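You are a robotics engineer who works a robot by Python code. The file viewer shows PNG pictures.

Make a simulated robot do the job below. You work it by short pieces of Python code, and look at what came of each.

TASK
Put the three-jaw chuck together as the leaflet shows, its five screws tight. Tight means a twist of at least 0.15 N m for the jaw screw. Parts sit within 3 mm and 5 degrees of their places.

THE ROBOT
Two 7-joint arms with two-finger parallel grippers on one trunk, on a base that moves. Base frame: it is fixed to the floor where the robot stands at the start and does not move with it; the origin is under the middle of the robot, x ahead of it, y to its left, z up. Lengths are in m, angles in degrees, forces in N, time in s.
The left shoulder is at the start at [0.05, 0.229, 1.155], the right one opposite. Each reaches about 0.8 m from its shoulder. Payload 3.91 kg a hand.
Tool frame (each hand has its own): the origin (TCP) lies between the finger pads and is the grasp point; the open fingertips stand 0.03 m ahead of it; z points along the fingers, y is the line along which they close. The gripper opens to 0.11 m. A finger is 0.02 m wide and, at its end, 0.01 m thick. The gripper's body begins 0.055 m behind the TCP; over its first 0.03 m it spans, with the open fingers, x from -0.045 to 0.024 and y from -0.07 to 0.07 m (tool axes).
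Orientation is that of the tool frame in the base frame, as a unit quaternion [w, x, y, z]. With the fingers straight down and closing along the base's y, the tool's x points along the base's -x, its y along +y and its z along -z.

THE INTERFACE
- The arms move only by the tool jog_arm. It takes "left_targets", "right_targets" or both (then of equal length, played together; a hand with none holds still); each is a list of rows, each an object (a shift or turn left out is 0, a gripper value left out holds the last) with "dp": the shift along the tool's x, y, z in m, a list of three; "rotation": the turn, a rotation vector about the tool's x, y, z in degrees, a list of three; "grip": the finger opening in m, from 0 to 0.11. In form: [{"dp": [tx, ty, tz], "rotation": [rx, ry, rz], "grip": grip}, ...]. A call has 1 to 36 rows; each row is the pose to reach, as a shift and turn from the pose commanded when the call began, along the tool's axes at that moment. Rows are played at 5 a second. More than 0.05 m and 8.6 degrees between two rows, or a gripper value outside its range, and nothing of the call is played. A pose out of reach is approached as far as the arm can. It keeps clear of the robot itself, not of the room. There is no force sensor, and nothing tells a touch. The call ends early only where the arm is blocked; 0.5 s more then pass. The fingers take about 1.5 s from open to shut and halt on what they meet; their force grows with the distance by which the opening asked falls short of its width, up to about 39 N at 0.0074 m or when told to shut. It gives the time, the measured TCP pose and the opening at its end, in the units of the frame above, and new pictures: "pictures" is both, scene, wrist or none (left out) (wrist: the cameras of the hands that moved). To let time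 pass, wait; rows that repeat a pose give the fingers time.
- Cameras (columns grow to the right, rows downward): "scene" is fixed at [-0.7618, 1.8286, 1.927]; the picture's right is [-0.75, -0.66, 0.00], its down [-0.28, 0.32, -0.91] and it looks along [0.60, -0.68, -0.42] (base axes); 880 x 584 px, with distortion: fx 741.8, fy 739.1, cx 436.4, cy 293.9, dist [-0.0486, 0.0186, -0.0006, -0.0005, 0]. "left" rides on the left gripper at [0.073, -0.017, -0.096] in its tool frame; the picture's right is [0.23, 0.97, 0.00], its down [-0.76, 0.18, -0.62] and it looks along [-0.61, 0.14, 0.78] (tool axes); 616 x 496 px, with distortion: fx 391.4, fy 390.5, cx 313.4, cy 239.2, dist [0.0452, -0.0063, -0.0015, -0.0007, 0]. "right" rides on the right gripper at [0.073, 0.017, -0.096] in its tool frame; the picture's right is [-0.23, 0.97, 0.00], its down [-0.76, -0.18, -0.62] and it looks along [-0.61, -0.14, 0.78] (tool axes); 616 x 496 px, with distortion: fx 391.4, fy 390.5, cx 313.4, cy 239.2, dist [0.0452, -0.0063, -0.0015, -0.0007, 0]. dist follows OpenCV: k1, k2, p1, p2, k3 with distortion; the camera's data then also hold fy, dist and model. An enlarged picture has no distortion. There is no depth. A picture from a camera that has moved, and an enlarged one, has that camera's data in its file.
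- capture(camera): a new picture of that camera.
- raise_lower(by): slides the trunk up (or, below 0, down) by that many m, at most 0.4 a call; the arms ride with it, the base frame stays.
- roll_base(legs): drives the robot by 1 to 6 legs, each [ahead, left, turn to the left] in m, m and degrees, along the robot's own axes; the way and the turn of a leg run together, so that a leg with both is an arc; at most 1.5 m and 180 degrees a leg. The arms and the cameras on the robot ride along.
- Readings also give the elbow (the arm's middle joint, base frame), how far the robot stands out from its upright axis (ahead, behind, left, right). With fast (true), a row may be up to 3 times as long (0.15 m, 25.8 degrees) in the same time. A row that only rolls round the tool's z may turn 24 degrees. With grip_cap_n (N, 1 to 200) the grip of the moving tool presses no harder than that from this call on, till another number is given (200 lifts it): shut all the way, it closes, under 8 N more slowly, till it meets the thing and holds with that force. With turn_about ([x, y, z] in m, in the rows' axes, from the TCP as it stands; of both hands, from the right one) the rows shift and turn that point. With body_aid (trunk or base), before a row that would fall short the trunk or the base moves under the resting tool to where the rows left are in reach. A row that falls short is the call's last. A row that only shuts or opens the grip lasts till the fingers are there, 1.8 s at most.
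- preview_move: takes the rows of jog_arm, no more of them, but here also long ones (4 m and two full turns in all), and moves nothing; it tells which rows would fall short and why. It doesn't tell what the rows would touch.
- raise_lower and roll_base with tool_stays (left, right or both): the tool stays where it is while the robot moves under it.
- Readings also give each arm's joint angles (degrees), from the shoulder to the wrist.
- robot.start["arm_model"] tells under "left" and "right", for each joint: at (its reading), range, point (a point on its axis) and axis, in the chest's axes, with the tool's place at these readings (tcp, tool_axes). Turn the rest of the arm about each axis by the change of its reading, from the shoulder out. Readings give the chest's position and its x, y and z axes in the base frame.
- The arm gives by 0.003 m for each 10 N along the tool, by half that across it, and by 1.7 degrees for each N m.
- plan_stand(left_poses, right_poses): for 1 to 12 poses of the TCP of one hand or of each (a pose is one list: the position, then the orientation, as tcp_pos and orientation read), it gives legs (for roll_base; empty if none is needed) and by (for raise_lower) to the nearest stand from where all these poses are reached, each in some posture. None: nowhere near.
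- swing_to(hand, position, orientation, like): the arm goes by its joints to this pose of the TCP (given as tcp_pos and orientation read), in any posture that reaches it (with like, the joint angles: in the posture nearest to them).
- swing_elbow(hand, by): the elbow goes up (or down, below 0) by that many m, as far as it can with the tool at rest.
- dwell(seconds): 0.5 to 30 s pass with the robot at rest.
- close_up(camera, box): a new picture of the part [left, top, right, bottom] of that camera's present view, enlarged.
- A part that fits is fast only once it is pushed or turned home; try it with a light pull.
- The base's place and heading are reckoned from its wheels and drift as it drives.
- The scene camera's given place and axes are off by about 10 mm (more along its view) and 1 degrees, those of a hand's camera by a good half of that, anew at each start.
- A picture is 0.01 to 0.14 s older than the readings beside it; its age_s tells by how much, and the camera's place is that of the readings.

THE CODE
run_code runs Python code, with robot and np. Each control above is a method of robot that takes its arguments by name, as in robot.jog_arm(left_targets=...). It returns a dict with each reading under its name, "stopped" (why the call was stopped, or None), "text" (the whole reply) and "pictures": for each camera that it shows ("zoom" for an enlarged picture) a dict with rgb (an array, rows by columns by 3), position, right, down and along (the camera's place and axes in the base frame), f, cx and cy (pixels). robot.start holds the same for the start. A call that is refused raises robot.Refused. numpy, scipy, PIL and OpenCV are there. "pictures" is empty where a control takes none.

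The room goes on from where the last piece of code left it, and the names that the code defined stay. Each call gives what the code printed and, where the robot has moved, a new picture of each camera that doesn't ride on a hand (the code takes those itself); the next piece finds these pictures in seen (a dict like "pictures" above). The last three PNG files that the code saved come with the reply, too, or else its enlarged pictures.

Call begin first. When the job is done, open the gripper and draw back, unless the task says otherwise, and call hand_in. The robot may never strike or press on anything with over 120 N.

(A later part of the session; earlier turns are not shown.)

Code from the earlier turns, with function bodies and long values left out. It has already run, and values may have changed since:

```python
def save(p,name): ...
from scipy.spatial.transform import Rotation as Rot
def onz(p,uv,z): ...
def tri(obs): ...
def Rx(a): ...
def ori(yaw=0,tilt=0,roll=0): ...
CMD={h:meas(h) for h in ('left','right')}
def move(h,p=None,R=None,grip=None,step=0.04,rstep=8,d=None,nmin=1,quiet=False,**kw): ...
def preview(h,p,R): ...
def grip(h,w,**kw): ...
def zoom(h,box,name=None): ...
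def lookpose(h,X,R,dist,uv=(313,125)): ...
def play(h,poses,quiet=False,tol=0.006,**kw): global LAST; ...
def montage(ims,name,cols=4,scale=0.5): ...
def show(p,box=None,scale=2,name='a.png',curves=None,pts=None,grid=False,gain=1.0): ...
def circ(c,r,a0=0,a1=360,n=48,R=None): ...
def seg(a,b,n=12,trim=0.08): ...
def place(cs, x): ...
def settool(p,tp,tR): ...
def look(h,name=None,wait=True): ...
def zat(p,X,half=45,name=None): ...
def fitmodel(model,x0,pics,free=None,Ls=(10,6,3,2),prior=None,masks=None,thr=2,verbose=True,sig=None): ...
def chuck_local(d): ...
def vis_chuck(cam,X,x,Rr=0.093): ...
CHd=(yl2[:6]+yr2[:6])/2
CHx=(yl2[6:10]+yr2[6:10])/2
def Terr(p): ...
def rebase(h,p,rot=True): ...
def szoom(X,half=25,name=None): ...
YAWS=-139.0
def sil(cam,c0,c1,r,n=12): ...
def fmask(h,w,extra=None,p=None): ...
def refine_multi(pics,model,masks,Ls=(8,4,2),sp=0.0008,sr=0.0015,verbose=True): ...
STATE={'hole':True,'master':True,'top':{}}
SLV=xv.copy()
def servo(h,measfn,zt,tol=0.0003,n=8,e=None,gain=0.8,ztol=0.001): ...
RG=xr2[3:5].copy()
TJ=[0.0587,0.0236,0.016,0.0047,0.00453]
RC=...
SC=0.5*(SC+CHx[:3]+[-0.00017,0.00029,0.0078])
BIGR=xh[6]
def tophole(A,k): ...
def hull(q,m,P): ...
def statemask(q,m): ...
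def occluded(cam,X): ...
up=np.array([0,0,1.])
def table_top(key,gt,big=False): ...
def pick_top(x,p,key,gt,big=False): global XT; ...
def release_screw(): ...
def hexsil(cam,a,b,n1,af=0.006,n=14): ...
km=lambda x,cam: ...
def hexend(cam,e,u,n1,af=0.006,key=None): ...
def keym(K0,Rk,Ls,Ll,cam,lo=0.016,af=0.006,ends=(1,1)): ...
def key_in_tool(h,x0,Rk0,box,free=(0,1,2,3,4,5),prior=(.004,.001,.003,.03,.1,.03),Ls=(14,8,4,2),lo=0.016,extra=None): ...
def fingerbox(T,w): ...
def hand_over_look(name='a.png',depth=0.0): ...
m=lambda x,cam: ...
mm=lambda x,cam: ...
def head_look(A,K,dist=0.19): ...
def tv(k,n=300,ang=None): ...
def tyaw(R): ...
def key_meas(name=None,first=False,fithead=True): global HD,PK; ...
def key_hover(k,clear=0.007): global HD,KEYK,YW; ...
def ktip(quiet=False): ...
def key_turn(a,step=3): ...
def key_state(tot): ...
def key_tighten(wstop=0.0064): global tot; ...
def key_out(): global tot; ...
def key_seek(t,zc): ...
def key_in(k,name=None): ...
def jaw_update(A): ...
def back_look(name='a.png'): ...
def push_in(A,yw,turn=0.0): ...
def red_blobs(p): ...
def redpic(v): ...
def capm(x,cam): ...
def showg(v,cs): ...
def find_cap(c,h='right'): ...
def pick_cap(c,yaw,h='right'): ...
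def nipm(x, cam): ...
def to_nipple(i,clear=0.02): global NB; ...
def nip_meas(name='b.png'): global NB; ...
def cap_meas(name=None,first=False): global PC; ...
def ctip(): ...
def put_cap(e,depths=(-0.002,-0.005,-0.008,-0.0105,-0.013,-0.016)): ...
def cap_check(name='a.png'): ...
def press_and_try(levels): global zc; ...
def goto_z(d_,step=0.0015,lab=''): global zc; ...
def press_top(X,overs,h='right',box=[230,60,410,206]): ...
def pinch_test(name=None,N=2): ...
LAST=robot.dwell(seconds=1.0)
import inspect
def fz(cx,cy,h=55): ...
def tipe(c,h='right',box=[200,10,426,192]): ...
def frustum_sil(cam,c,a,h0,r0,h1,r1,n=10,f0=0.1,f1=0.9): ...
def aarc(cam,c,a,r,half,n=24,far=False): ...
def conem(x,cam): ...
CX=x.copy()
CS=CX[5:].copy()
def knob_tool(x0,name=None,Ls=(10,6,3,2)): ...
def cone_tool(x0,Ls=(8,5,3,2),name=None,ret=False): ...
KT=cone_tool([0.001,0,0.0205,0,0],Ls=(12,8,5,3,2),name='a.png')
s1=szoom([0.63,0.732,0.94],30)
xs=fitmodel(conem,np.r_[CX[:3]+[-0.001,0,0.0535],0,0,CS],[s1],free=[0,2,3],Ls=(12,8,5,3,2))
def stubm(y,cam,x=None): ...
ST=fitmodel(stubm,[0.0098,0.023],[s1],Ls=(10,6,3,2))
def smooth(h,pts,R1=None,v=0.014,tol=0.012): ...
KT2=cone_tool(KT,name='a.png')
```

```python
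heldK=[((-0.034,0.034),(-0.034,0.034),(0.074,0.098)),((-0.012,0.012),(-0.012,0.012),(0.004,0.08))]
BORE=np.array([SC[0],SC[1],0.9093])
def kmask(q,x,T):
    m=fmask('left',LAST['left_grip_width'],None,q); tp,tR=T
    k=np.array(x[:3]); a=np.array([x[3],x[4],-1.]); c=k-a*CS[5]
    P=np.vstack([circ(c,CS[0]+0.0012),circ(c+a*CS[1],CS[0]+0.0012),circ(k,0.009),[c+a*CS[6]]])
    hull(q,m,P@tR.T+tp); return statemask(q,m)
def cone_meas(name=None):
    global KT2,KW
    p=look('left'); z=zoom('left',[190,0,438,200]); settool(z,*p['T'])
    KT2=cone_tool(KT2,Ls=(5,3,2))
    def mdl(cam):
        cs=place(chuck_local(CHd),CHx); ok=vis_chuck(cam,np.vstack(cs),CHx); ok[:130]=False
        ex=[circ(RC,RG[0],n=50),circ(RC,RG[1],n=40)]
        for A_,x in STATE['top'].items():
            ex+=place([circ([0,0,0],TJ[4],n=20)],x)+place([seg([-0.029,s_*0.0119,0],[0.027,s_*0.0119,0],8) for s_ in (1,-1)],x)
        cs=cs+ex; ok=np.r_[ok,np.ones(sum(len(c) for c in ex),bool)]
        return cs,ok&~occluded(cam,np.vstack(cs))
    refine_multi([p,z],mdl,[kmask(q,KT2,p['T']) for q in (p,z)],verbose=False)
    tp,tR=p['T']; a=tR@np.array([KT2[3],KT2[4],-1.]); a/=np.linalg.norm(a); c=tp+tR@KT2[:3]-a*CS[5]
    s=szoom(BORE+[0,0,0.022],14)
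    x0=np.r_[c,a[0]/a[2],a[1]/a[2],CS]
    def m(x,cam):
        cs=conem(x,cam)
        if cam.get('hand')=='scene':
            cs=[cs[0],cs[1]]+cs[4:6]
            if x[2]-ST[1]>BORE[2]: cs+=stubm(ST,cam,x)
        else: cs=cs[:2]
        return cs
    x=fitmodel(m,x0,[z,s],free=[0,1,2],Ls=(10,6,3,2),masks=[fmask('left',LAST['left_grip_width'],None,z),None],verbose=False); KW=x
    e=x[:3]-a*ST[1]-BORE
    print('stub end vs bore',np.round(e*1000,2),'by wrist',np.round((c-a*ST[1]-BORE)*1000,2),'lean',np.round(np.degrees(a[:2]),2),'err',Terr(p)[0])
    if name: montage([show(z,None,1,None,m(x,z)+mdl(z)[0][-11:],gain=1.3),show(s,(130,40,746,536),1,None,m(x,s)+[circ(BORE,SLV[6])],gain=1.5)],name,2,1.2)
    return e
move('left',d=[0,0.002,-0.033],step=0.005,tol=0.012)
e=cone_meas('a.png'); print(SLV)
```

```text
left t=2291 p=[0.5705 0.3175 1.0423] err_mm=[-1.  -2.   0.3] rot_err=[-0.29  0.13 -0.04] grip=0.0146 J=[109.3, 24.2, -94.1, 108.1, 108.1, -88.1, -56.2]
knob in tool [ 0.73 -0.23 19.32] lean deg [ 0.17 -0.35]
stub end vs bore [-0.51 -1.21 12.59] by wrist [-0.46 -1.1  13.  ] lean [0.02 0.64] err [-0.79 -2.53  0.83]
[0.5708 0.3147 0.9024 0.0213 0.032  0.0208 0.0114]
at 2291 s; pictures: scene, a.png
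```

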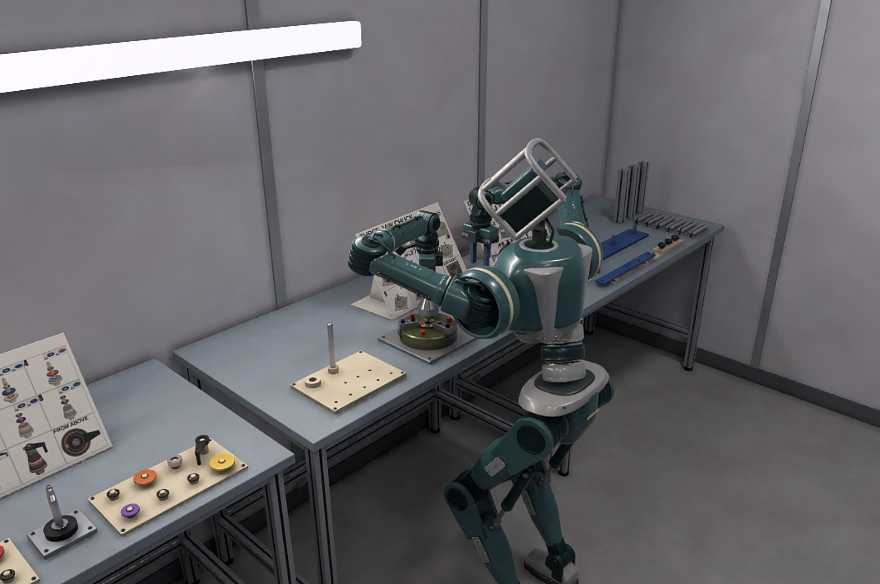

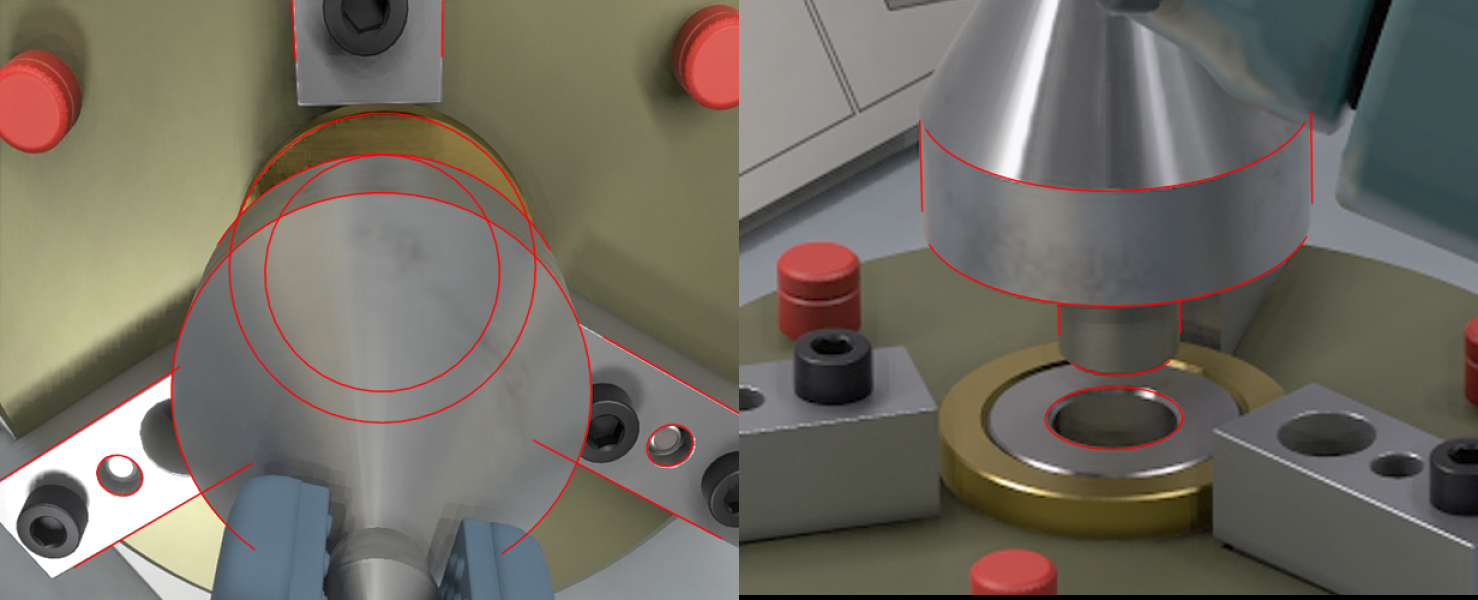

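```python
def turn_at(h,X,dR):
    p0,R0_=CMD[h]; X=np.array(X); move(h,X+dR@(p0-X),dR@R0_,quiet=True,tol=0.012,nmin=2)
turn_at('left',BORE+[0,0,0.012],Rx(0.45))
move('left',d=[0.0005,0.0012,-0.007],step=0.003,quiet=True,tol=0.012)
e=cone_meas()
e=servo('left',cone_meas,0.002,e=e,tol=0.0005,n=5,gain=0.6)
e=cone_meas('a.png')
```

```text
knob in tool [ 0.76 -0.23 19.27] lean deg [ 0.18 -0.35]
stub end vs bore [-0.42 -0.18  5.31] by wrist [-0.37 -0.06  5.78] lean [ 0.05 -0.13] err [-1.15 -3.39  0.56]
knob in tool [ 0.75 -0.21 19.3 ] lean deg [ 0.18 -0.34]
stub end vs bore [-0.03 -0.01  2.21] by wrist [-0.01  0.07  2.53] lean [ 0.05 -0.13] err [-1.05 -3.35  0.64]
knob in tool [ 0.75 -0.21 19.3 ] lean deg [ 0.18 -0.33]
stub end vs bore [ 0.01 -0.01  2.25] by wrist [0.04 0.08 2.6 ] lean [ 0.05 -0.14] err [-0.99 -3.34  0.71]
at 2295 s; pictures: scene, a.png
```

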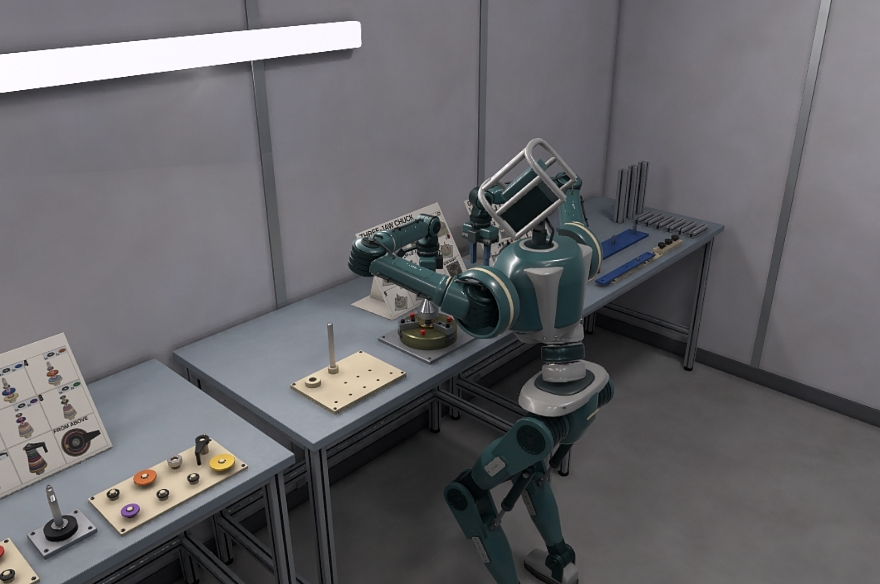

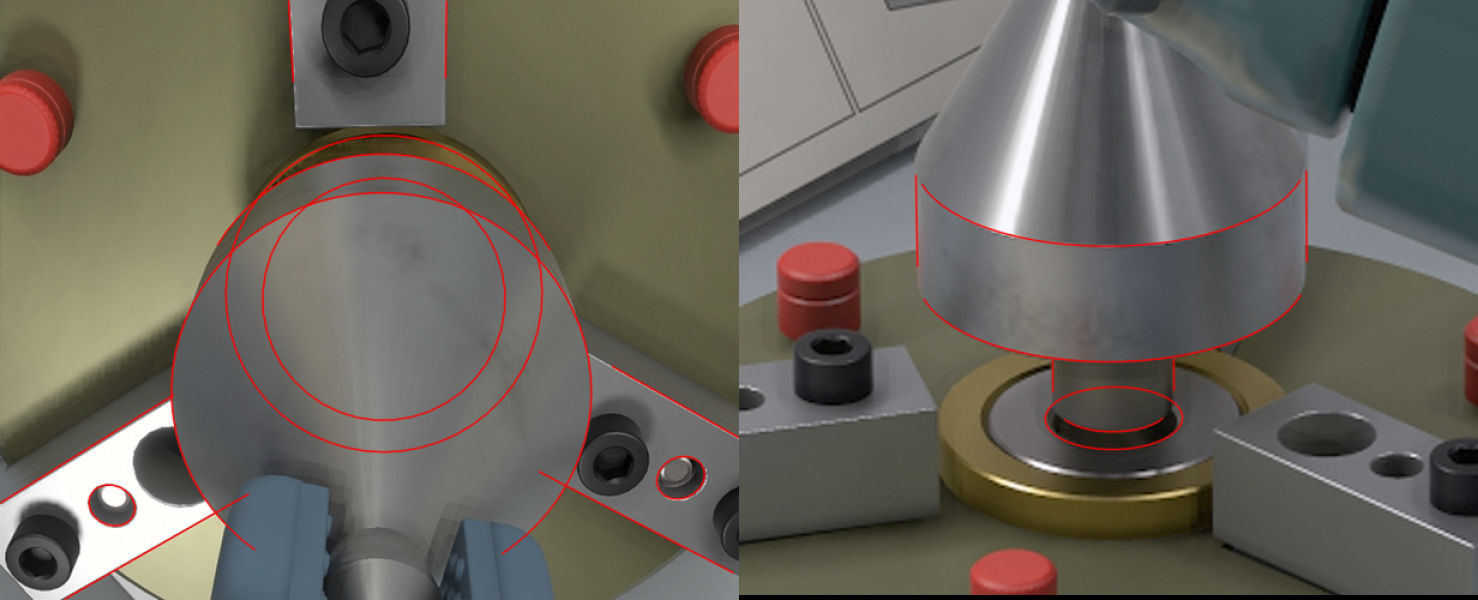

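```python
zc=e[2]
for d_ in (-0.003,-0.008,-0.013,-0.018,-0.023):
    move('left',d=[-e[0]*0.5,-e[1]*0.5,d_-zc],step=0.0015,quiet=True,tol=0.014); zc=d_; print(d_); e=cone_meas('a.png')
    if e[2]-d_>0.003: break
```

```text
-0.003
knob in tool [ 0.76 -0.21 19.28] lean deg [ 0.21 -0.33]
stub end vs bore [-0.05  0.1  -3.48] by wrist [-0.01  0.22 -3.05] lean [ 0.11 -0.07] err [-0.94 -3.07  0.3 ]
-0.008
knob in tool [ 0.72 -0.21 19.35] lean deg [ 0.22 -0.33]
stub end vs bore [-0.41  0.08 -8.11] by wrist [-0.39  0.18 -7.8 ] lean [ 0.05 -0.09] err [-1.44 -3.08  0.62]
-0.013
knob in tool [ 0.73 -0.21 19.36] lean deg [ 0.24 -0.34]
stub end vs bore [ -0.31  -0.14 -13.22] by wrist [ -0.3   -0.04 -12.93] lean [ 0.02 -0.13] err [-1.63 -3.36  0.5 ]
-0.018
knob in tool [ 0.61 -0.2  19.55] lean deg [ 0.14 -0.35]
stub end vs bore [  0.58   0.02 -18.3 ] by wrist [  0.59   0.09 -18.16] lean [ 0.06 -0.1 ] err [-0.7  -3.15  0.45]
-0.023
knob in tool [ 0.63 -0.19 19.51] lean deg [ 0.15 -0.34]
stub end vs bore [  0.01  -0.11 -23.72] by wrist [  0.02  -0.04 -23.56] lean [-0.06 -0.17] err [-1.26 -3.42  0.01]
at 2303 s; pictures: scene, a.png
```

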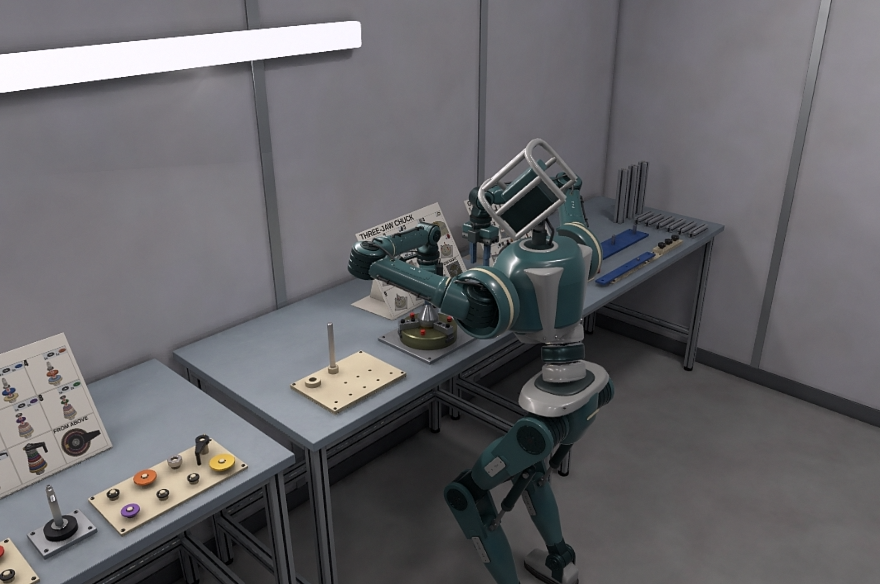

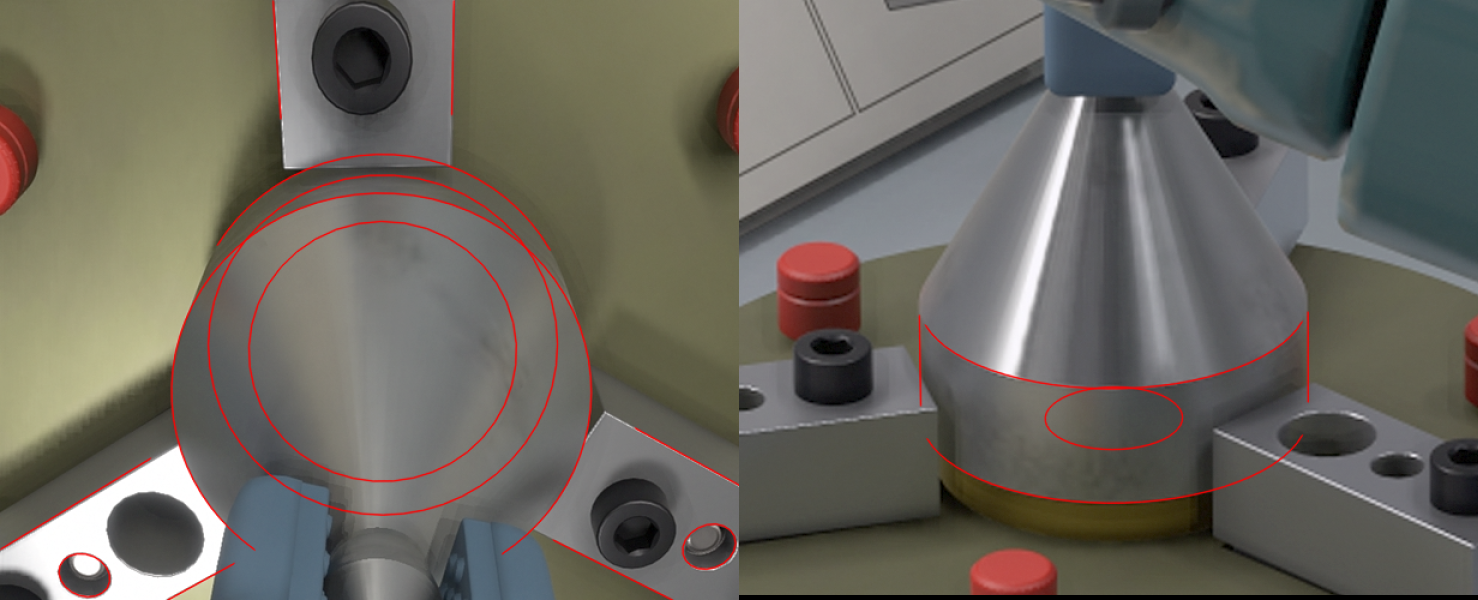

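```python
for d_ in (-0.027,-0.033):
    move('left',d=[0,0,d_-zc],step=0.0015,quiet=True,tol=0.016); zc=d_; robot.dwell(seconds=0.5); print(d_); e=cone_meas('a.png')
move('left',d=[0,0,-0.026-zc],step=0.002,quiet=True,tol=0.016); zc=-0.026; e=cone_meas()
```

```text
-0.027
knob in tool [ 0.62 -0.2  19.53] lean deg [ 0.13 -0.35]
stub end vs bore [  0.04  -0.14 -23.73] by wrist [  0.06  -0.07 -23.58] lean [-0.04 -0.02] err [-1.16 -3.13  4.02]
-0.033
knob in tool [ 0.63 -0.2  19.49] lean deg [ 0.23 -0.18]
stub end vs bore [  0.03  -0.11 -23.72] by wrist [  0.03  -0.05 -23.61] lean [-0.06 -0.03] err [-1.3  -3.11  9.95]
knob in tool [ 0.62 -0.19 19.52] lean deg [ 0.21 -0.18]
stub end vs bore [  0.03  -0.1  -23.72] by wrist [  0.03  -0.05 -23.65] lean [-0.06 -0.03] err [-1.3  -3.08  2.94]
at 2308 s; pictures: scene, a.png
```

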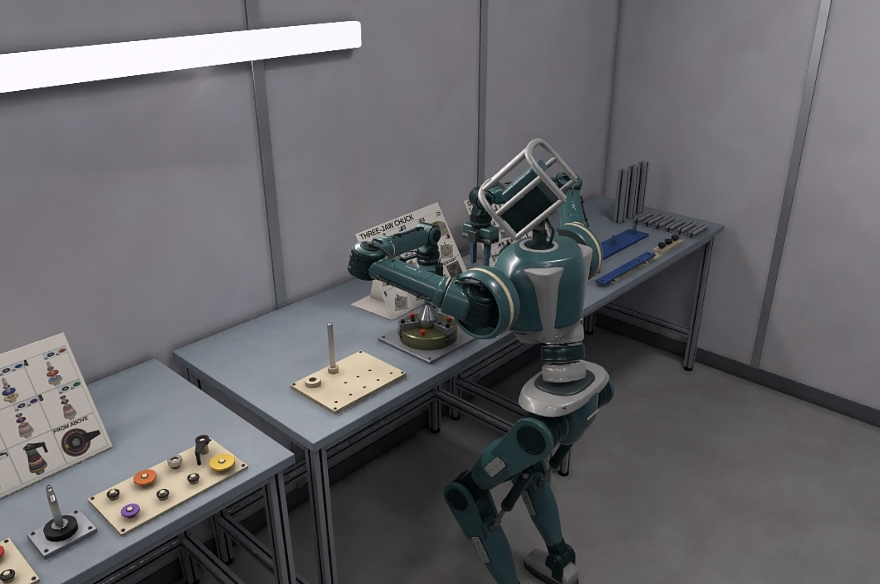

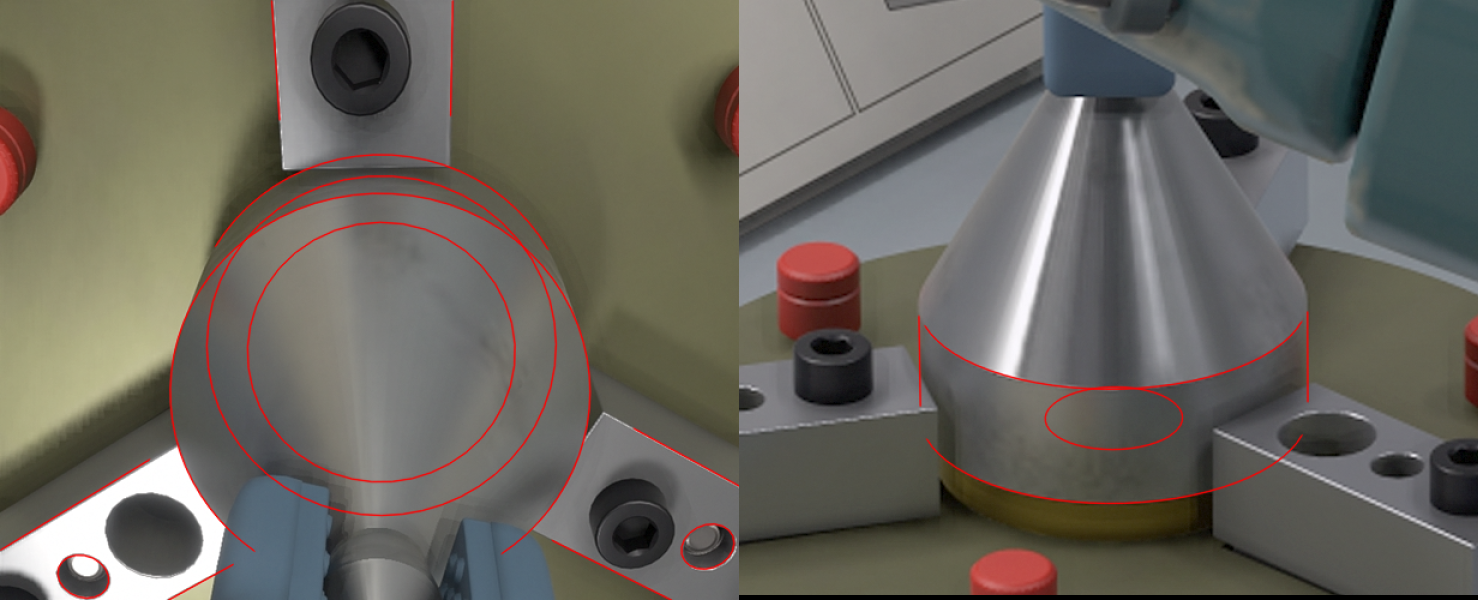

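```python
grip('left',0.04,tol=0.012); move('left',d=[0,0,0.05],step=0.008,tol=0.012)
p=look('left'); rebase('left',p)
move('left',[0.57,0.33,1.10],ori(YAWS),quiet=True)
move('left',[0.58,0.48,1.12],ori(-40),quiet=True)
R=ori(-2); B0=np.array([0.634,0.650,0.96])
tgt=lookpose('left',B0,R,0.25,(313,100)); print(tgt)
move('left',tgt,R)
p=look('left'); z=zat(p,B0,100); s=szoom(B0-[0,0,0.015],36)
BP=(p,z,s)
montage([show(p,None,1,None,gain=1.0),show(z,None,1,None,gain=1.0)],'a.png',2,1); save(s['rgb'],'b.png')
szoom(BORE+[0,0,0.03],30,'c.png');
```

```text
left t=2309 p=[0.5704 0.3196 1.004 ] err_mm=[-2.  -0.3  0.6] rot_err=[-0.09  0.01  0.22] grip=0.0395 J=[106.1, 23.9, -97.4, 109.7, 103.6, -84.8, -55.0]
left t=2311 p=[0.5713 0.3181 1.0532] err_mm=[-1.1 -1.8 -0.2] rot_err=[-0.2  -0.03  0.11] grip=0.0395 J=[110.9, 23.7, -93.6, 107.0, 109.6, -89.5, -56.7]
[0.6285 0.6475 1.1023]
left t=2317 p=[0.6307 0.6477 1.1029] err_mm=[2.2 0.2 0.6] rot_err=[0.   0.23 0.05] grip=0.0395 J=[127.2, 63.3, -111.3, 94.2, 107.0, -101.3, 27.1]
at 2318 s; pictures: scene, a.png, b.png, c.png
```

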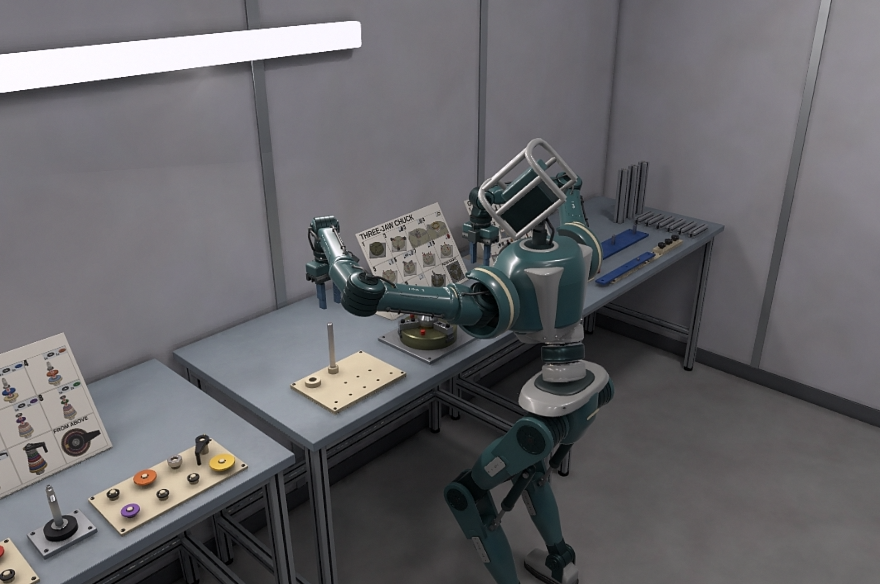

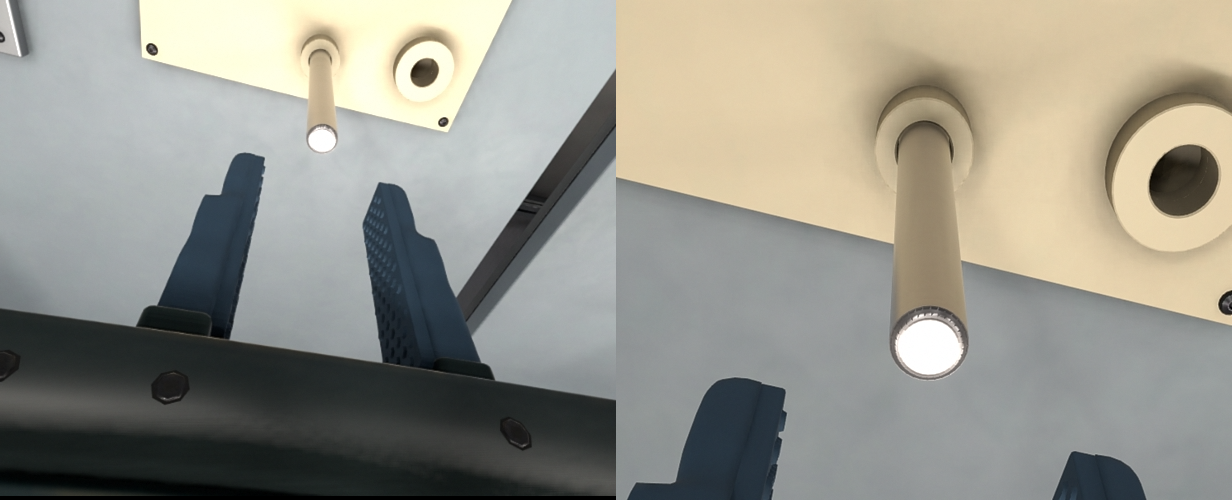

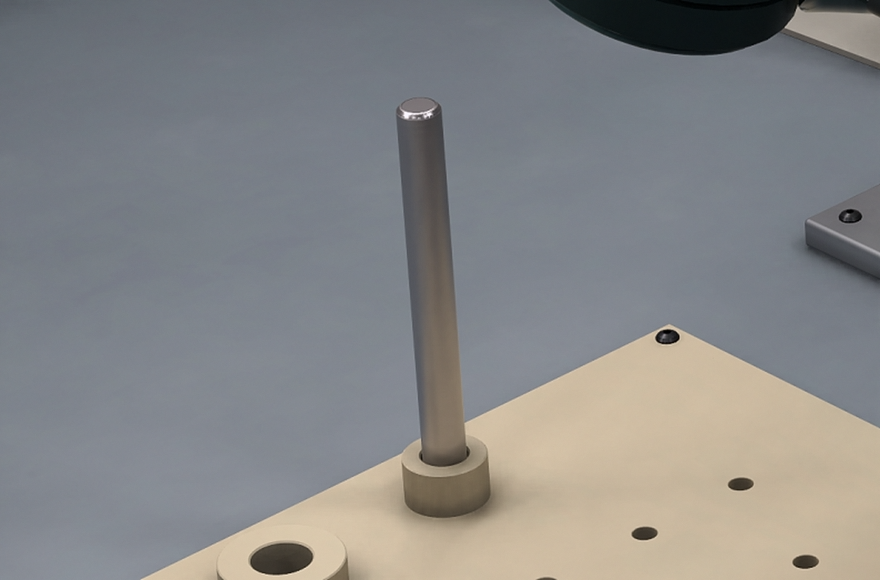

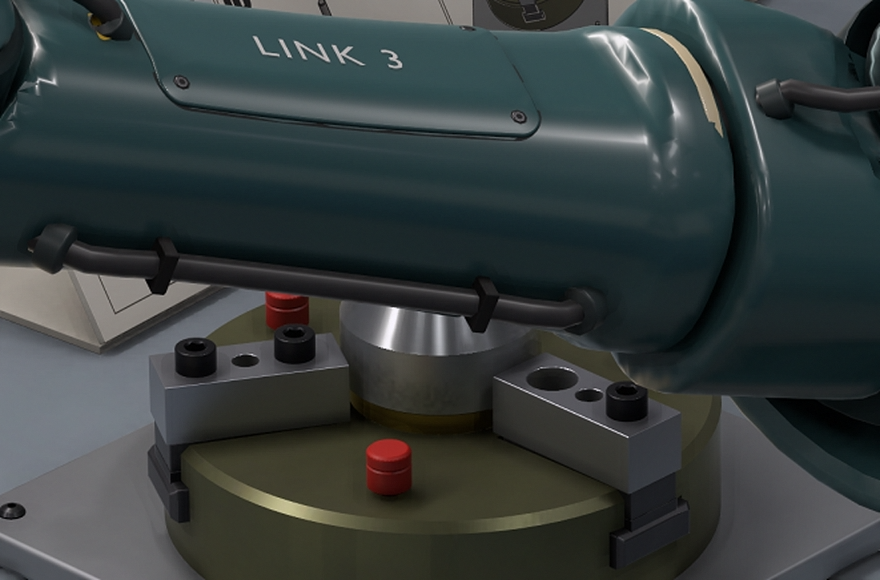

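```python
p,z,s=BP
top=tri([(z,(929-616,344)),(s,(419,105))]); print(top); top=np.array(top[0])
def barm(x,cam,lo=0.135,hi=0.006):
    c=np.array(x[:3]); a=np.array([x[3],x[4],1.]); a/=np.linalg.norm(a)
    return sil(cam,c-a*hi,c-a*lo,x[5],20)+[aarc(cam,c-a*0.0008,a,x[5]-0.0006,50,12,far=True)]
xb=fitmodel(barm,np.r_[top,0,0,0.008],[z,s],Ls=(12,8,5,3,2)); print(np.round(xb*1000,2),np.degrees(xb[3:5]))
montage([show(z,None,1,None,barm(xb,z),gain=1.0),show(s,(150,60,766,560),1,None,barm(xb,s),gain=1.3)],'a.png',2,1.2)
```

```text
(array([0.6353, 0.6514, 1.016 ]), [0.001, 0.001])
fit: n 100 median px 0.29 inl 0.74
[ 636.89  651.24 1009.7    -4.29   -1.6     7.98] [-0.2455 -0.0915]
at 2318 s; pictures: a.png
```

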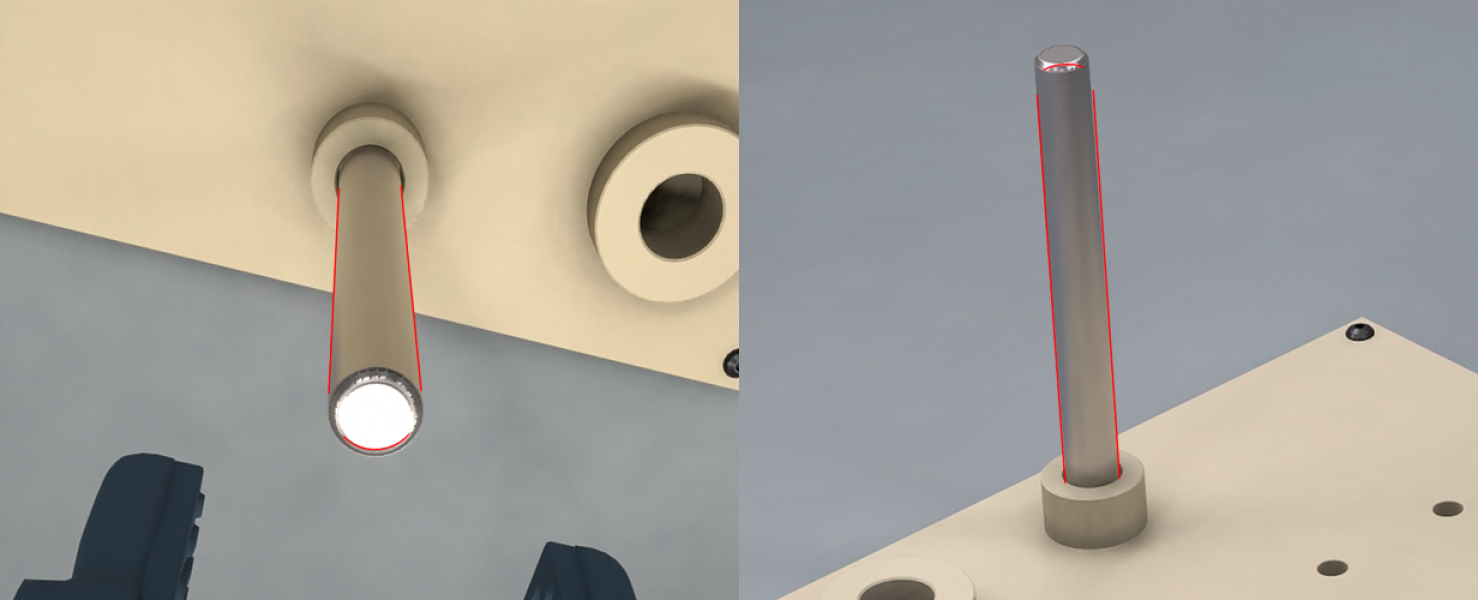

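```python
BT=onz(z,(929-616,344),1.016); print(BT)
rebase('left',p)
move('left',[BT[0],BT[1],1.016+0.0305+0.008],ori(-2),grip=0.04,step=0.012)
def bar_top(BT,name=None):
    p=look('left'); z=zat(p,BT,60)
    m=lambda x,cam: sil(cam,x[:3]-0.004*up,x[:3]-0.12*up,0.008,20)+[aarc(cam,x[:3]-0.0015*up,up,0.0079,80,16,far=True)]
    x=fitmodel(m,BT,[z],free=[0,1],Ls=(16,10,6,3,2),masks=[fmask('left',LAST['left_grip_width'],None,z)])
    k=p['T'][1].T@(x-p['T'][0]); print(x,'top in tool',np.round(k*1000,2))
    s=szoom(x-[0,0,0.01],18)
    if name: montage([show(z,None,1,None,m(x,z)),show(s,(150,40,766,540),1,None,gain=1.3)],name,2,1.2)
    return x,k,p
BT,k,p=bar_top(BT,'a.png')
```

```text
[0.6345 0.6508 1.016 ]
left t=2319 p=[0.6346 0.6518 1.0543] err_mm=[ 0.1  1.  -0.2] rot_err=[-0.23 -0.11 -0.18] grip=0.0395 J=[124.1, 65.6, -114.7, 97.2, 104.2, -94.7, 26.6]
fit: n 21 median px 0.2 inl 0.81
[0.6351 0.6505 1.016 ] top in tool [-0.36 -0.94 37.63]
at 2319 s; pictures: scene, a.png
```

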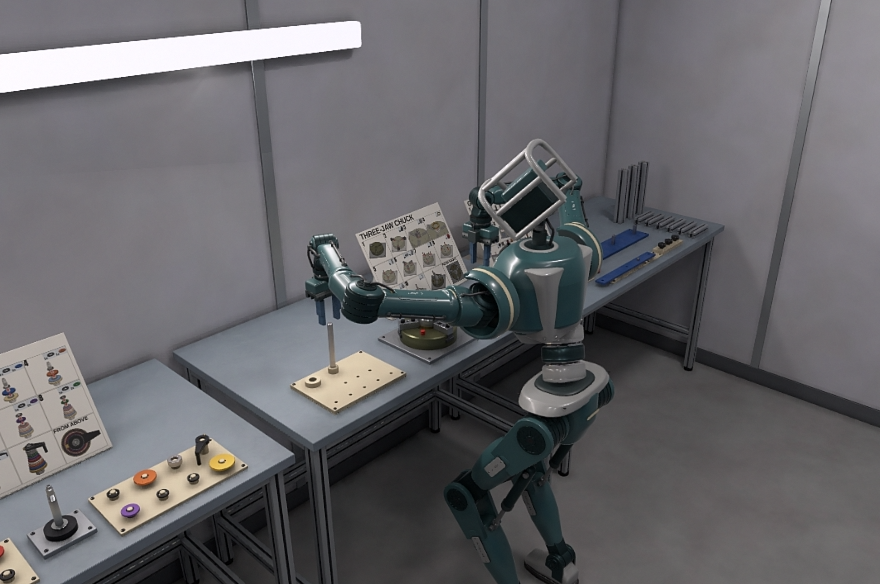

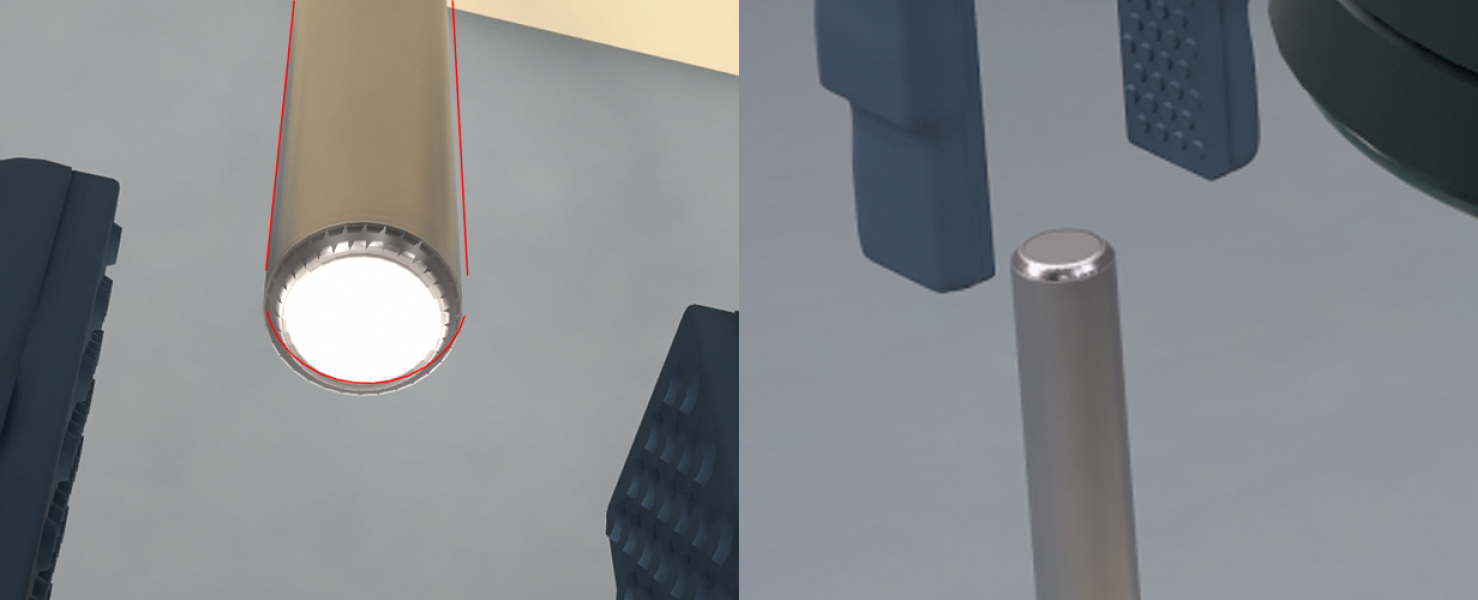

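```python
move('left',d=[0.0005,-0.0007,-0.047],step=0.008)
p=look('left'); print('top in tool',np.round(p['T'][1].T@(BT-p['T'][0])*1000,2))
s0=szoom(BT-[0,0,0.02],22)
grip('left',0.019,quiet=True); grip('left',0.0); r=robot.dwell(seconds=0.5); print(r['left_grip_width'])
move('left',d=[0,0,0.008],step=0.002)
move('left',d=[0,0,0.04],step=0.006)
s1=szoom(BT-[0,0,0.05],42)
p=look('left'); z=zoom('left',[190,0,450,210]); settool(z,*p['T'])
montage([show(s0,(150,40,766,540),1,None,gain=1.3),show(s1,(150,0,766,584),1,None,gain=1.3),show(z,None,1,None)],'a.png',3,0.9)
```

```text
left t=2321 p=[0.6335 0.6526 1.0061] err_mm=[-1.5  2.5 -1.4] rot_err=[-0.12 -0.11 -0.18] grip=0.0395 J=[120.1, 66.7, -117.8, 99.6, 101.3, -88.2, 27.3]
top in tool [-1.86 -0.59 -9.72]
left t=2323 p=[0.6336 0.6528 1.0062] err_mm=[-1.4  2.7 -1.3] rot_err=[-0.46  0.12 -0.18] grip=0.0152 J=[120.0, 66.6, -117.7, 99.1, 101.8, -88.4, 26.9]
0.0151
left t=2324 p=[0.6347 0.6521 1.0165] err_mm=[-0.3  2.   1. ] rot_err=[-0.57  0.12 -0.29] grip=0.0151 J=[120.6, 66.5, -117.0, 98.7, 102.3, -89.6, 26.8]
left t=2326 p=[0.6348 0.651  1.0554] err_mm=[-0.2  0.9 -0.1] rot_err=[-0.57  0.12 -0.18] grip=0.0151 J=[123.4, 65.4, -114.0, 96.6, 104.6, -95.1, 26.4]
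at 2327 s; pictures: scene, a.png
```

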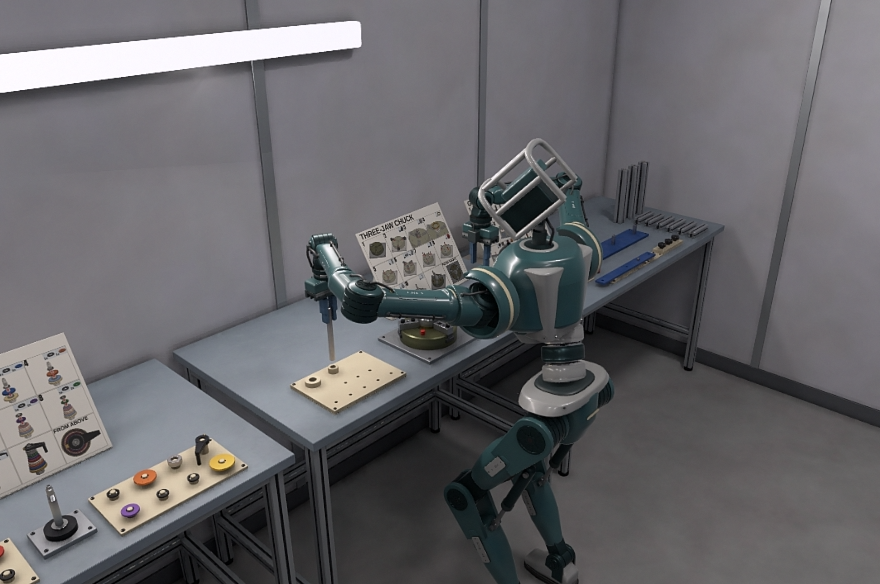

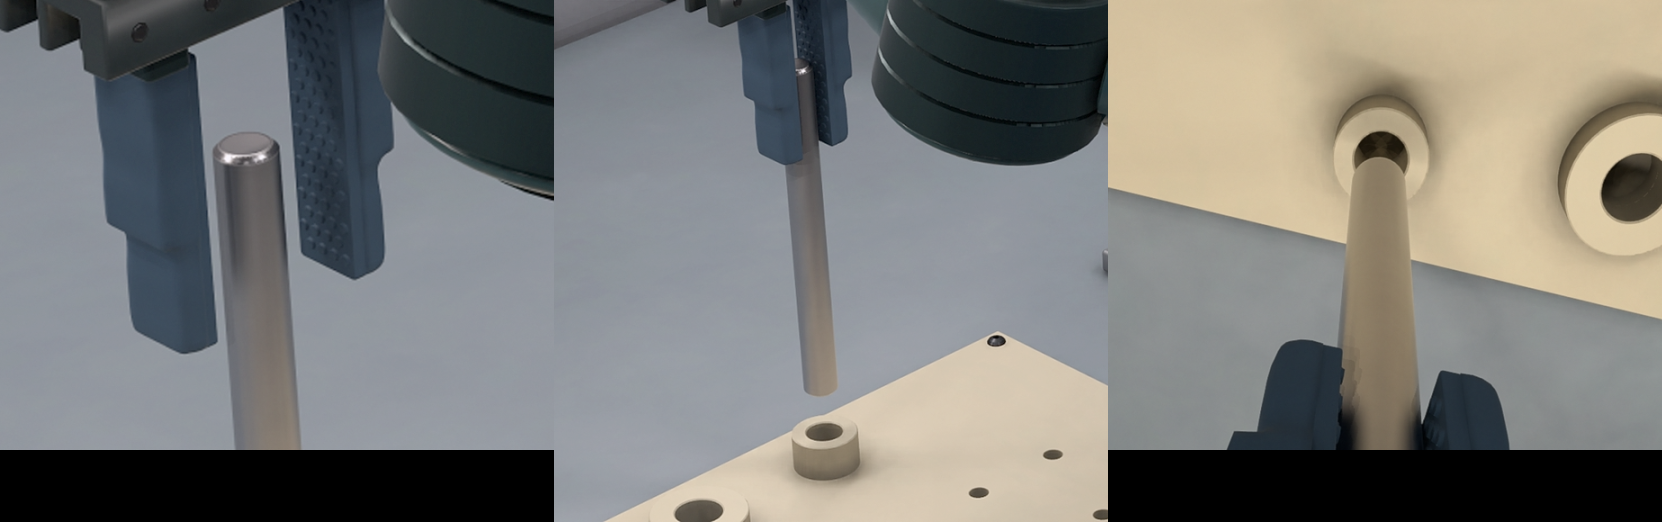

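```python
tp,tR=p['T']; b0=tp+tR@[-0.0015,0,0.156]
def barb(x,cam,lo=0.003,hi=0.11,ch=0.0008):
    c=np.array(x[:3]); a=np.array([x[3],x[4],1.]); a/=np.linalg.norm(a)
    return sil(cam,c+a*lo,c+a*hi,0.00795,22)+[aarc(cam,c+a*ch,a,0.0075,60,14)]
s2=szoom(b0+[0,0,0.0],12)
montage([show(s2,(150,40,766,540),1,None,barb(np.r_[b0+[0.0015,0.0015,0],0,0],s2),gain=1.3),show(z,None,1,None,barb(np.r_[b0,0,0],z))],'a.png',2,1.2)
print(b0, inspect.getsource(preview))
H=tophole(180,-1); print(H)
print(preview('left',[H[0],H[1],1.12],ori(YAWS)))
```

```text
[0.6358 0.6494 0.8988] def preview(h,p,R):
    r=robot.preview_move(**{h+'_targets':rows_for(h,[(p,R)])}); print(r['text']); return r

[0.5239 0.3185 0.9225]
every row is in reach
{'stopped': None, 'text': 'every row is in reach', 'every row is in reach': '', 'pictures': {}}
at 2327 s; pictures: scene, a.png
```

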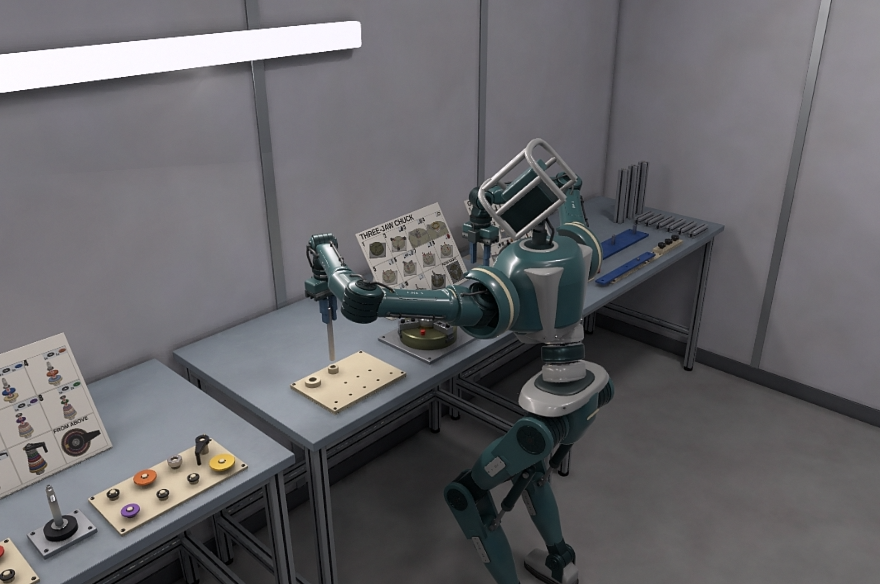

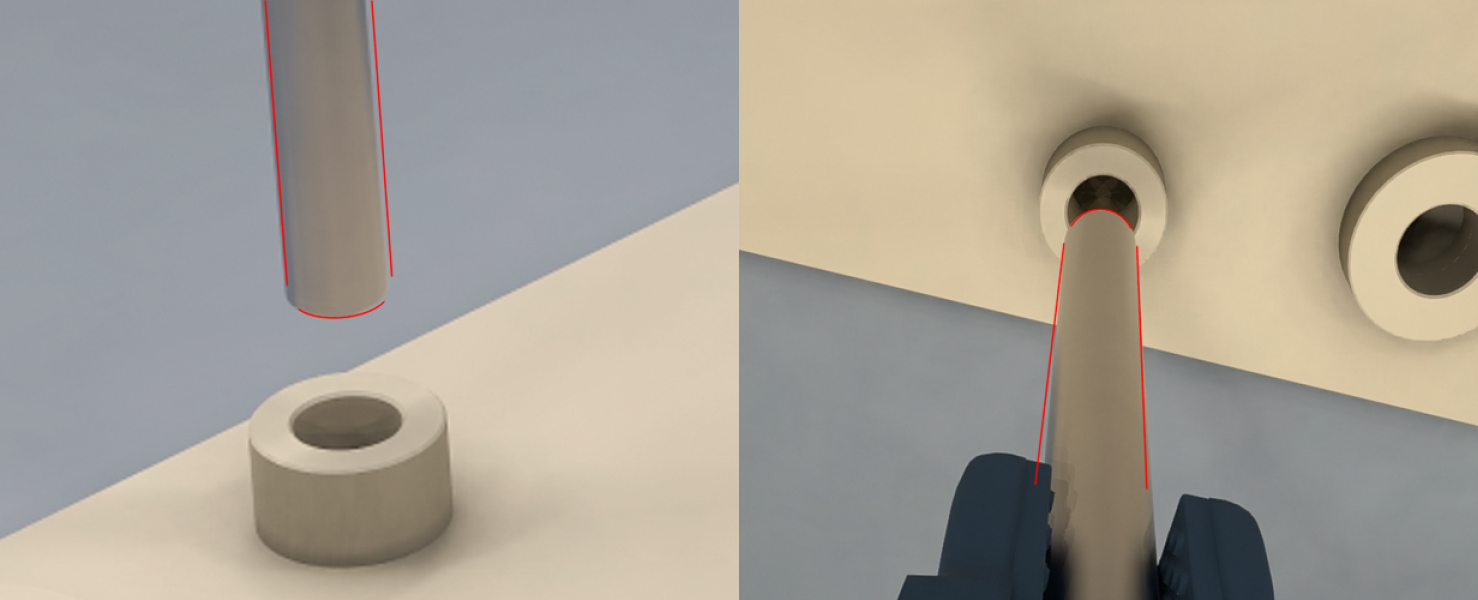

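```python
PB=np.array([-0.0015,0,0.156])
smooth('left',[[0.60,0.60,1.115]],v=0.025)
smooth('left',[[0.53,0.45,1.12]],ori(-70),v=0.025)
R=ori(YAWS); smooth('left',[H+[-0.003,0,0.035]-R@PB],R,v=0.02)
p=look('left'); z=zoom('left',[210,0,408,160]); settool(z,*p['T']); s=szoom(H+[0,0,0.04],30)
montage([show(z,None,1,None,[circ(H,BIGR)]),show(s,(130,40,746,536),1,None,gain=1.5)],'a.png',2,1.2)
```

```text
left t=2328 p=[0.5984 0.6019 1.115 ] err_mm=[-1.6  1.9  0. ] rot_err=[-0.57  0.12 -0.18] grip=0.0151 J=[131.8, 63.0, -111.3, 103.4, 112.0, -101.6, 36.7]
left t=2332 p=[0.5292 0.4515 1.1208] err_mm=[-0.8  1.5  0.8] rot_err=[-0.38 -0.15 -0.21] grip=0.0151 J=[127.5, 49.3, -98.0, 120.0, 121.3, -95.4, 0.1]
left t=2335 p=[0.5211 0.3202 1.1158] err_mm=[-1.   0.8  2.3] rot_err=[-0.4   0.09 -0.14] grip=0.0151 J=[118.0, 25.4, -87.3, 112.2, 119.1, -93.4, -51.2]
at 2336 s; pictures: scene, a.png
```

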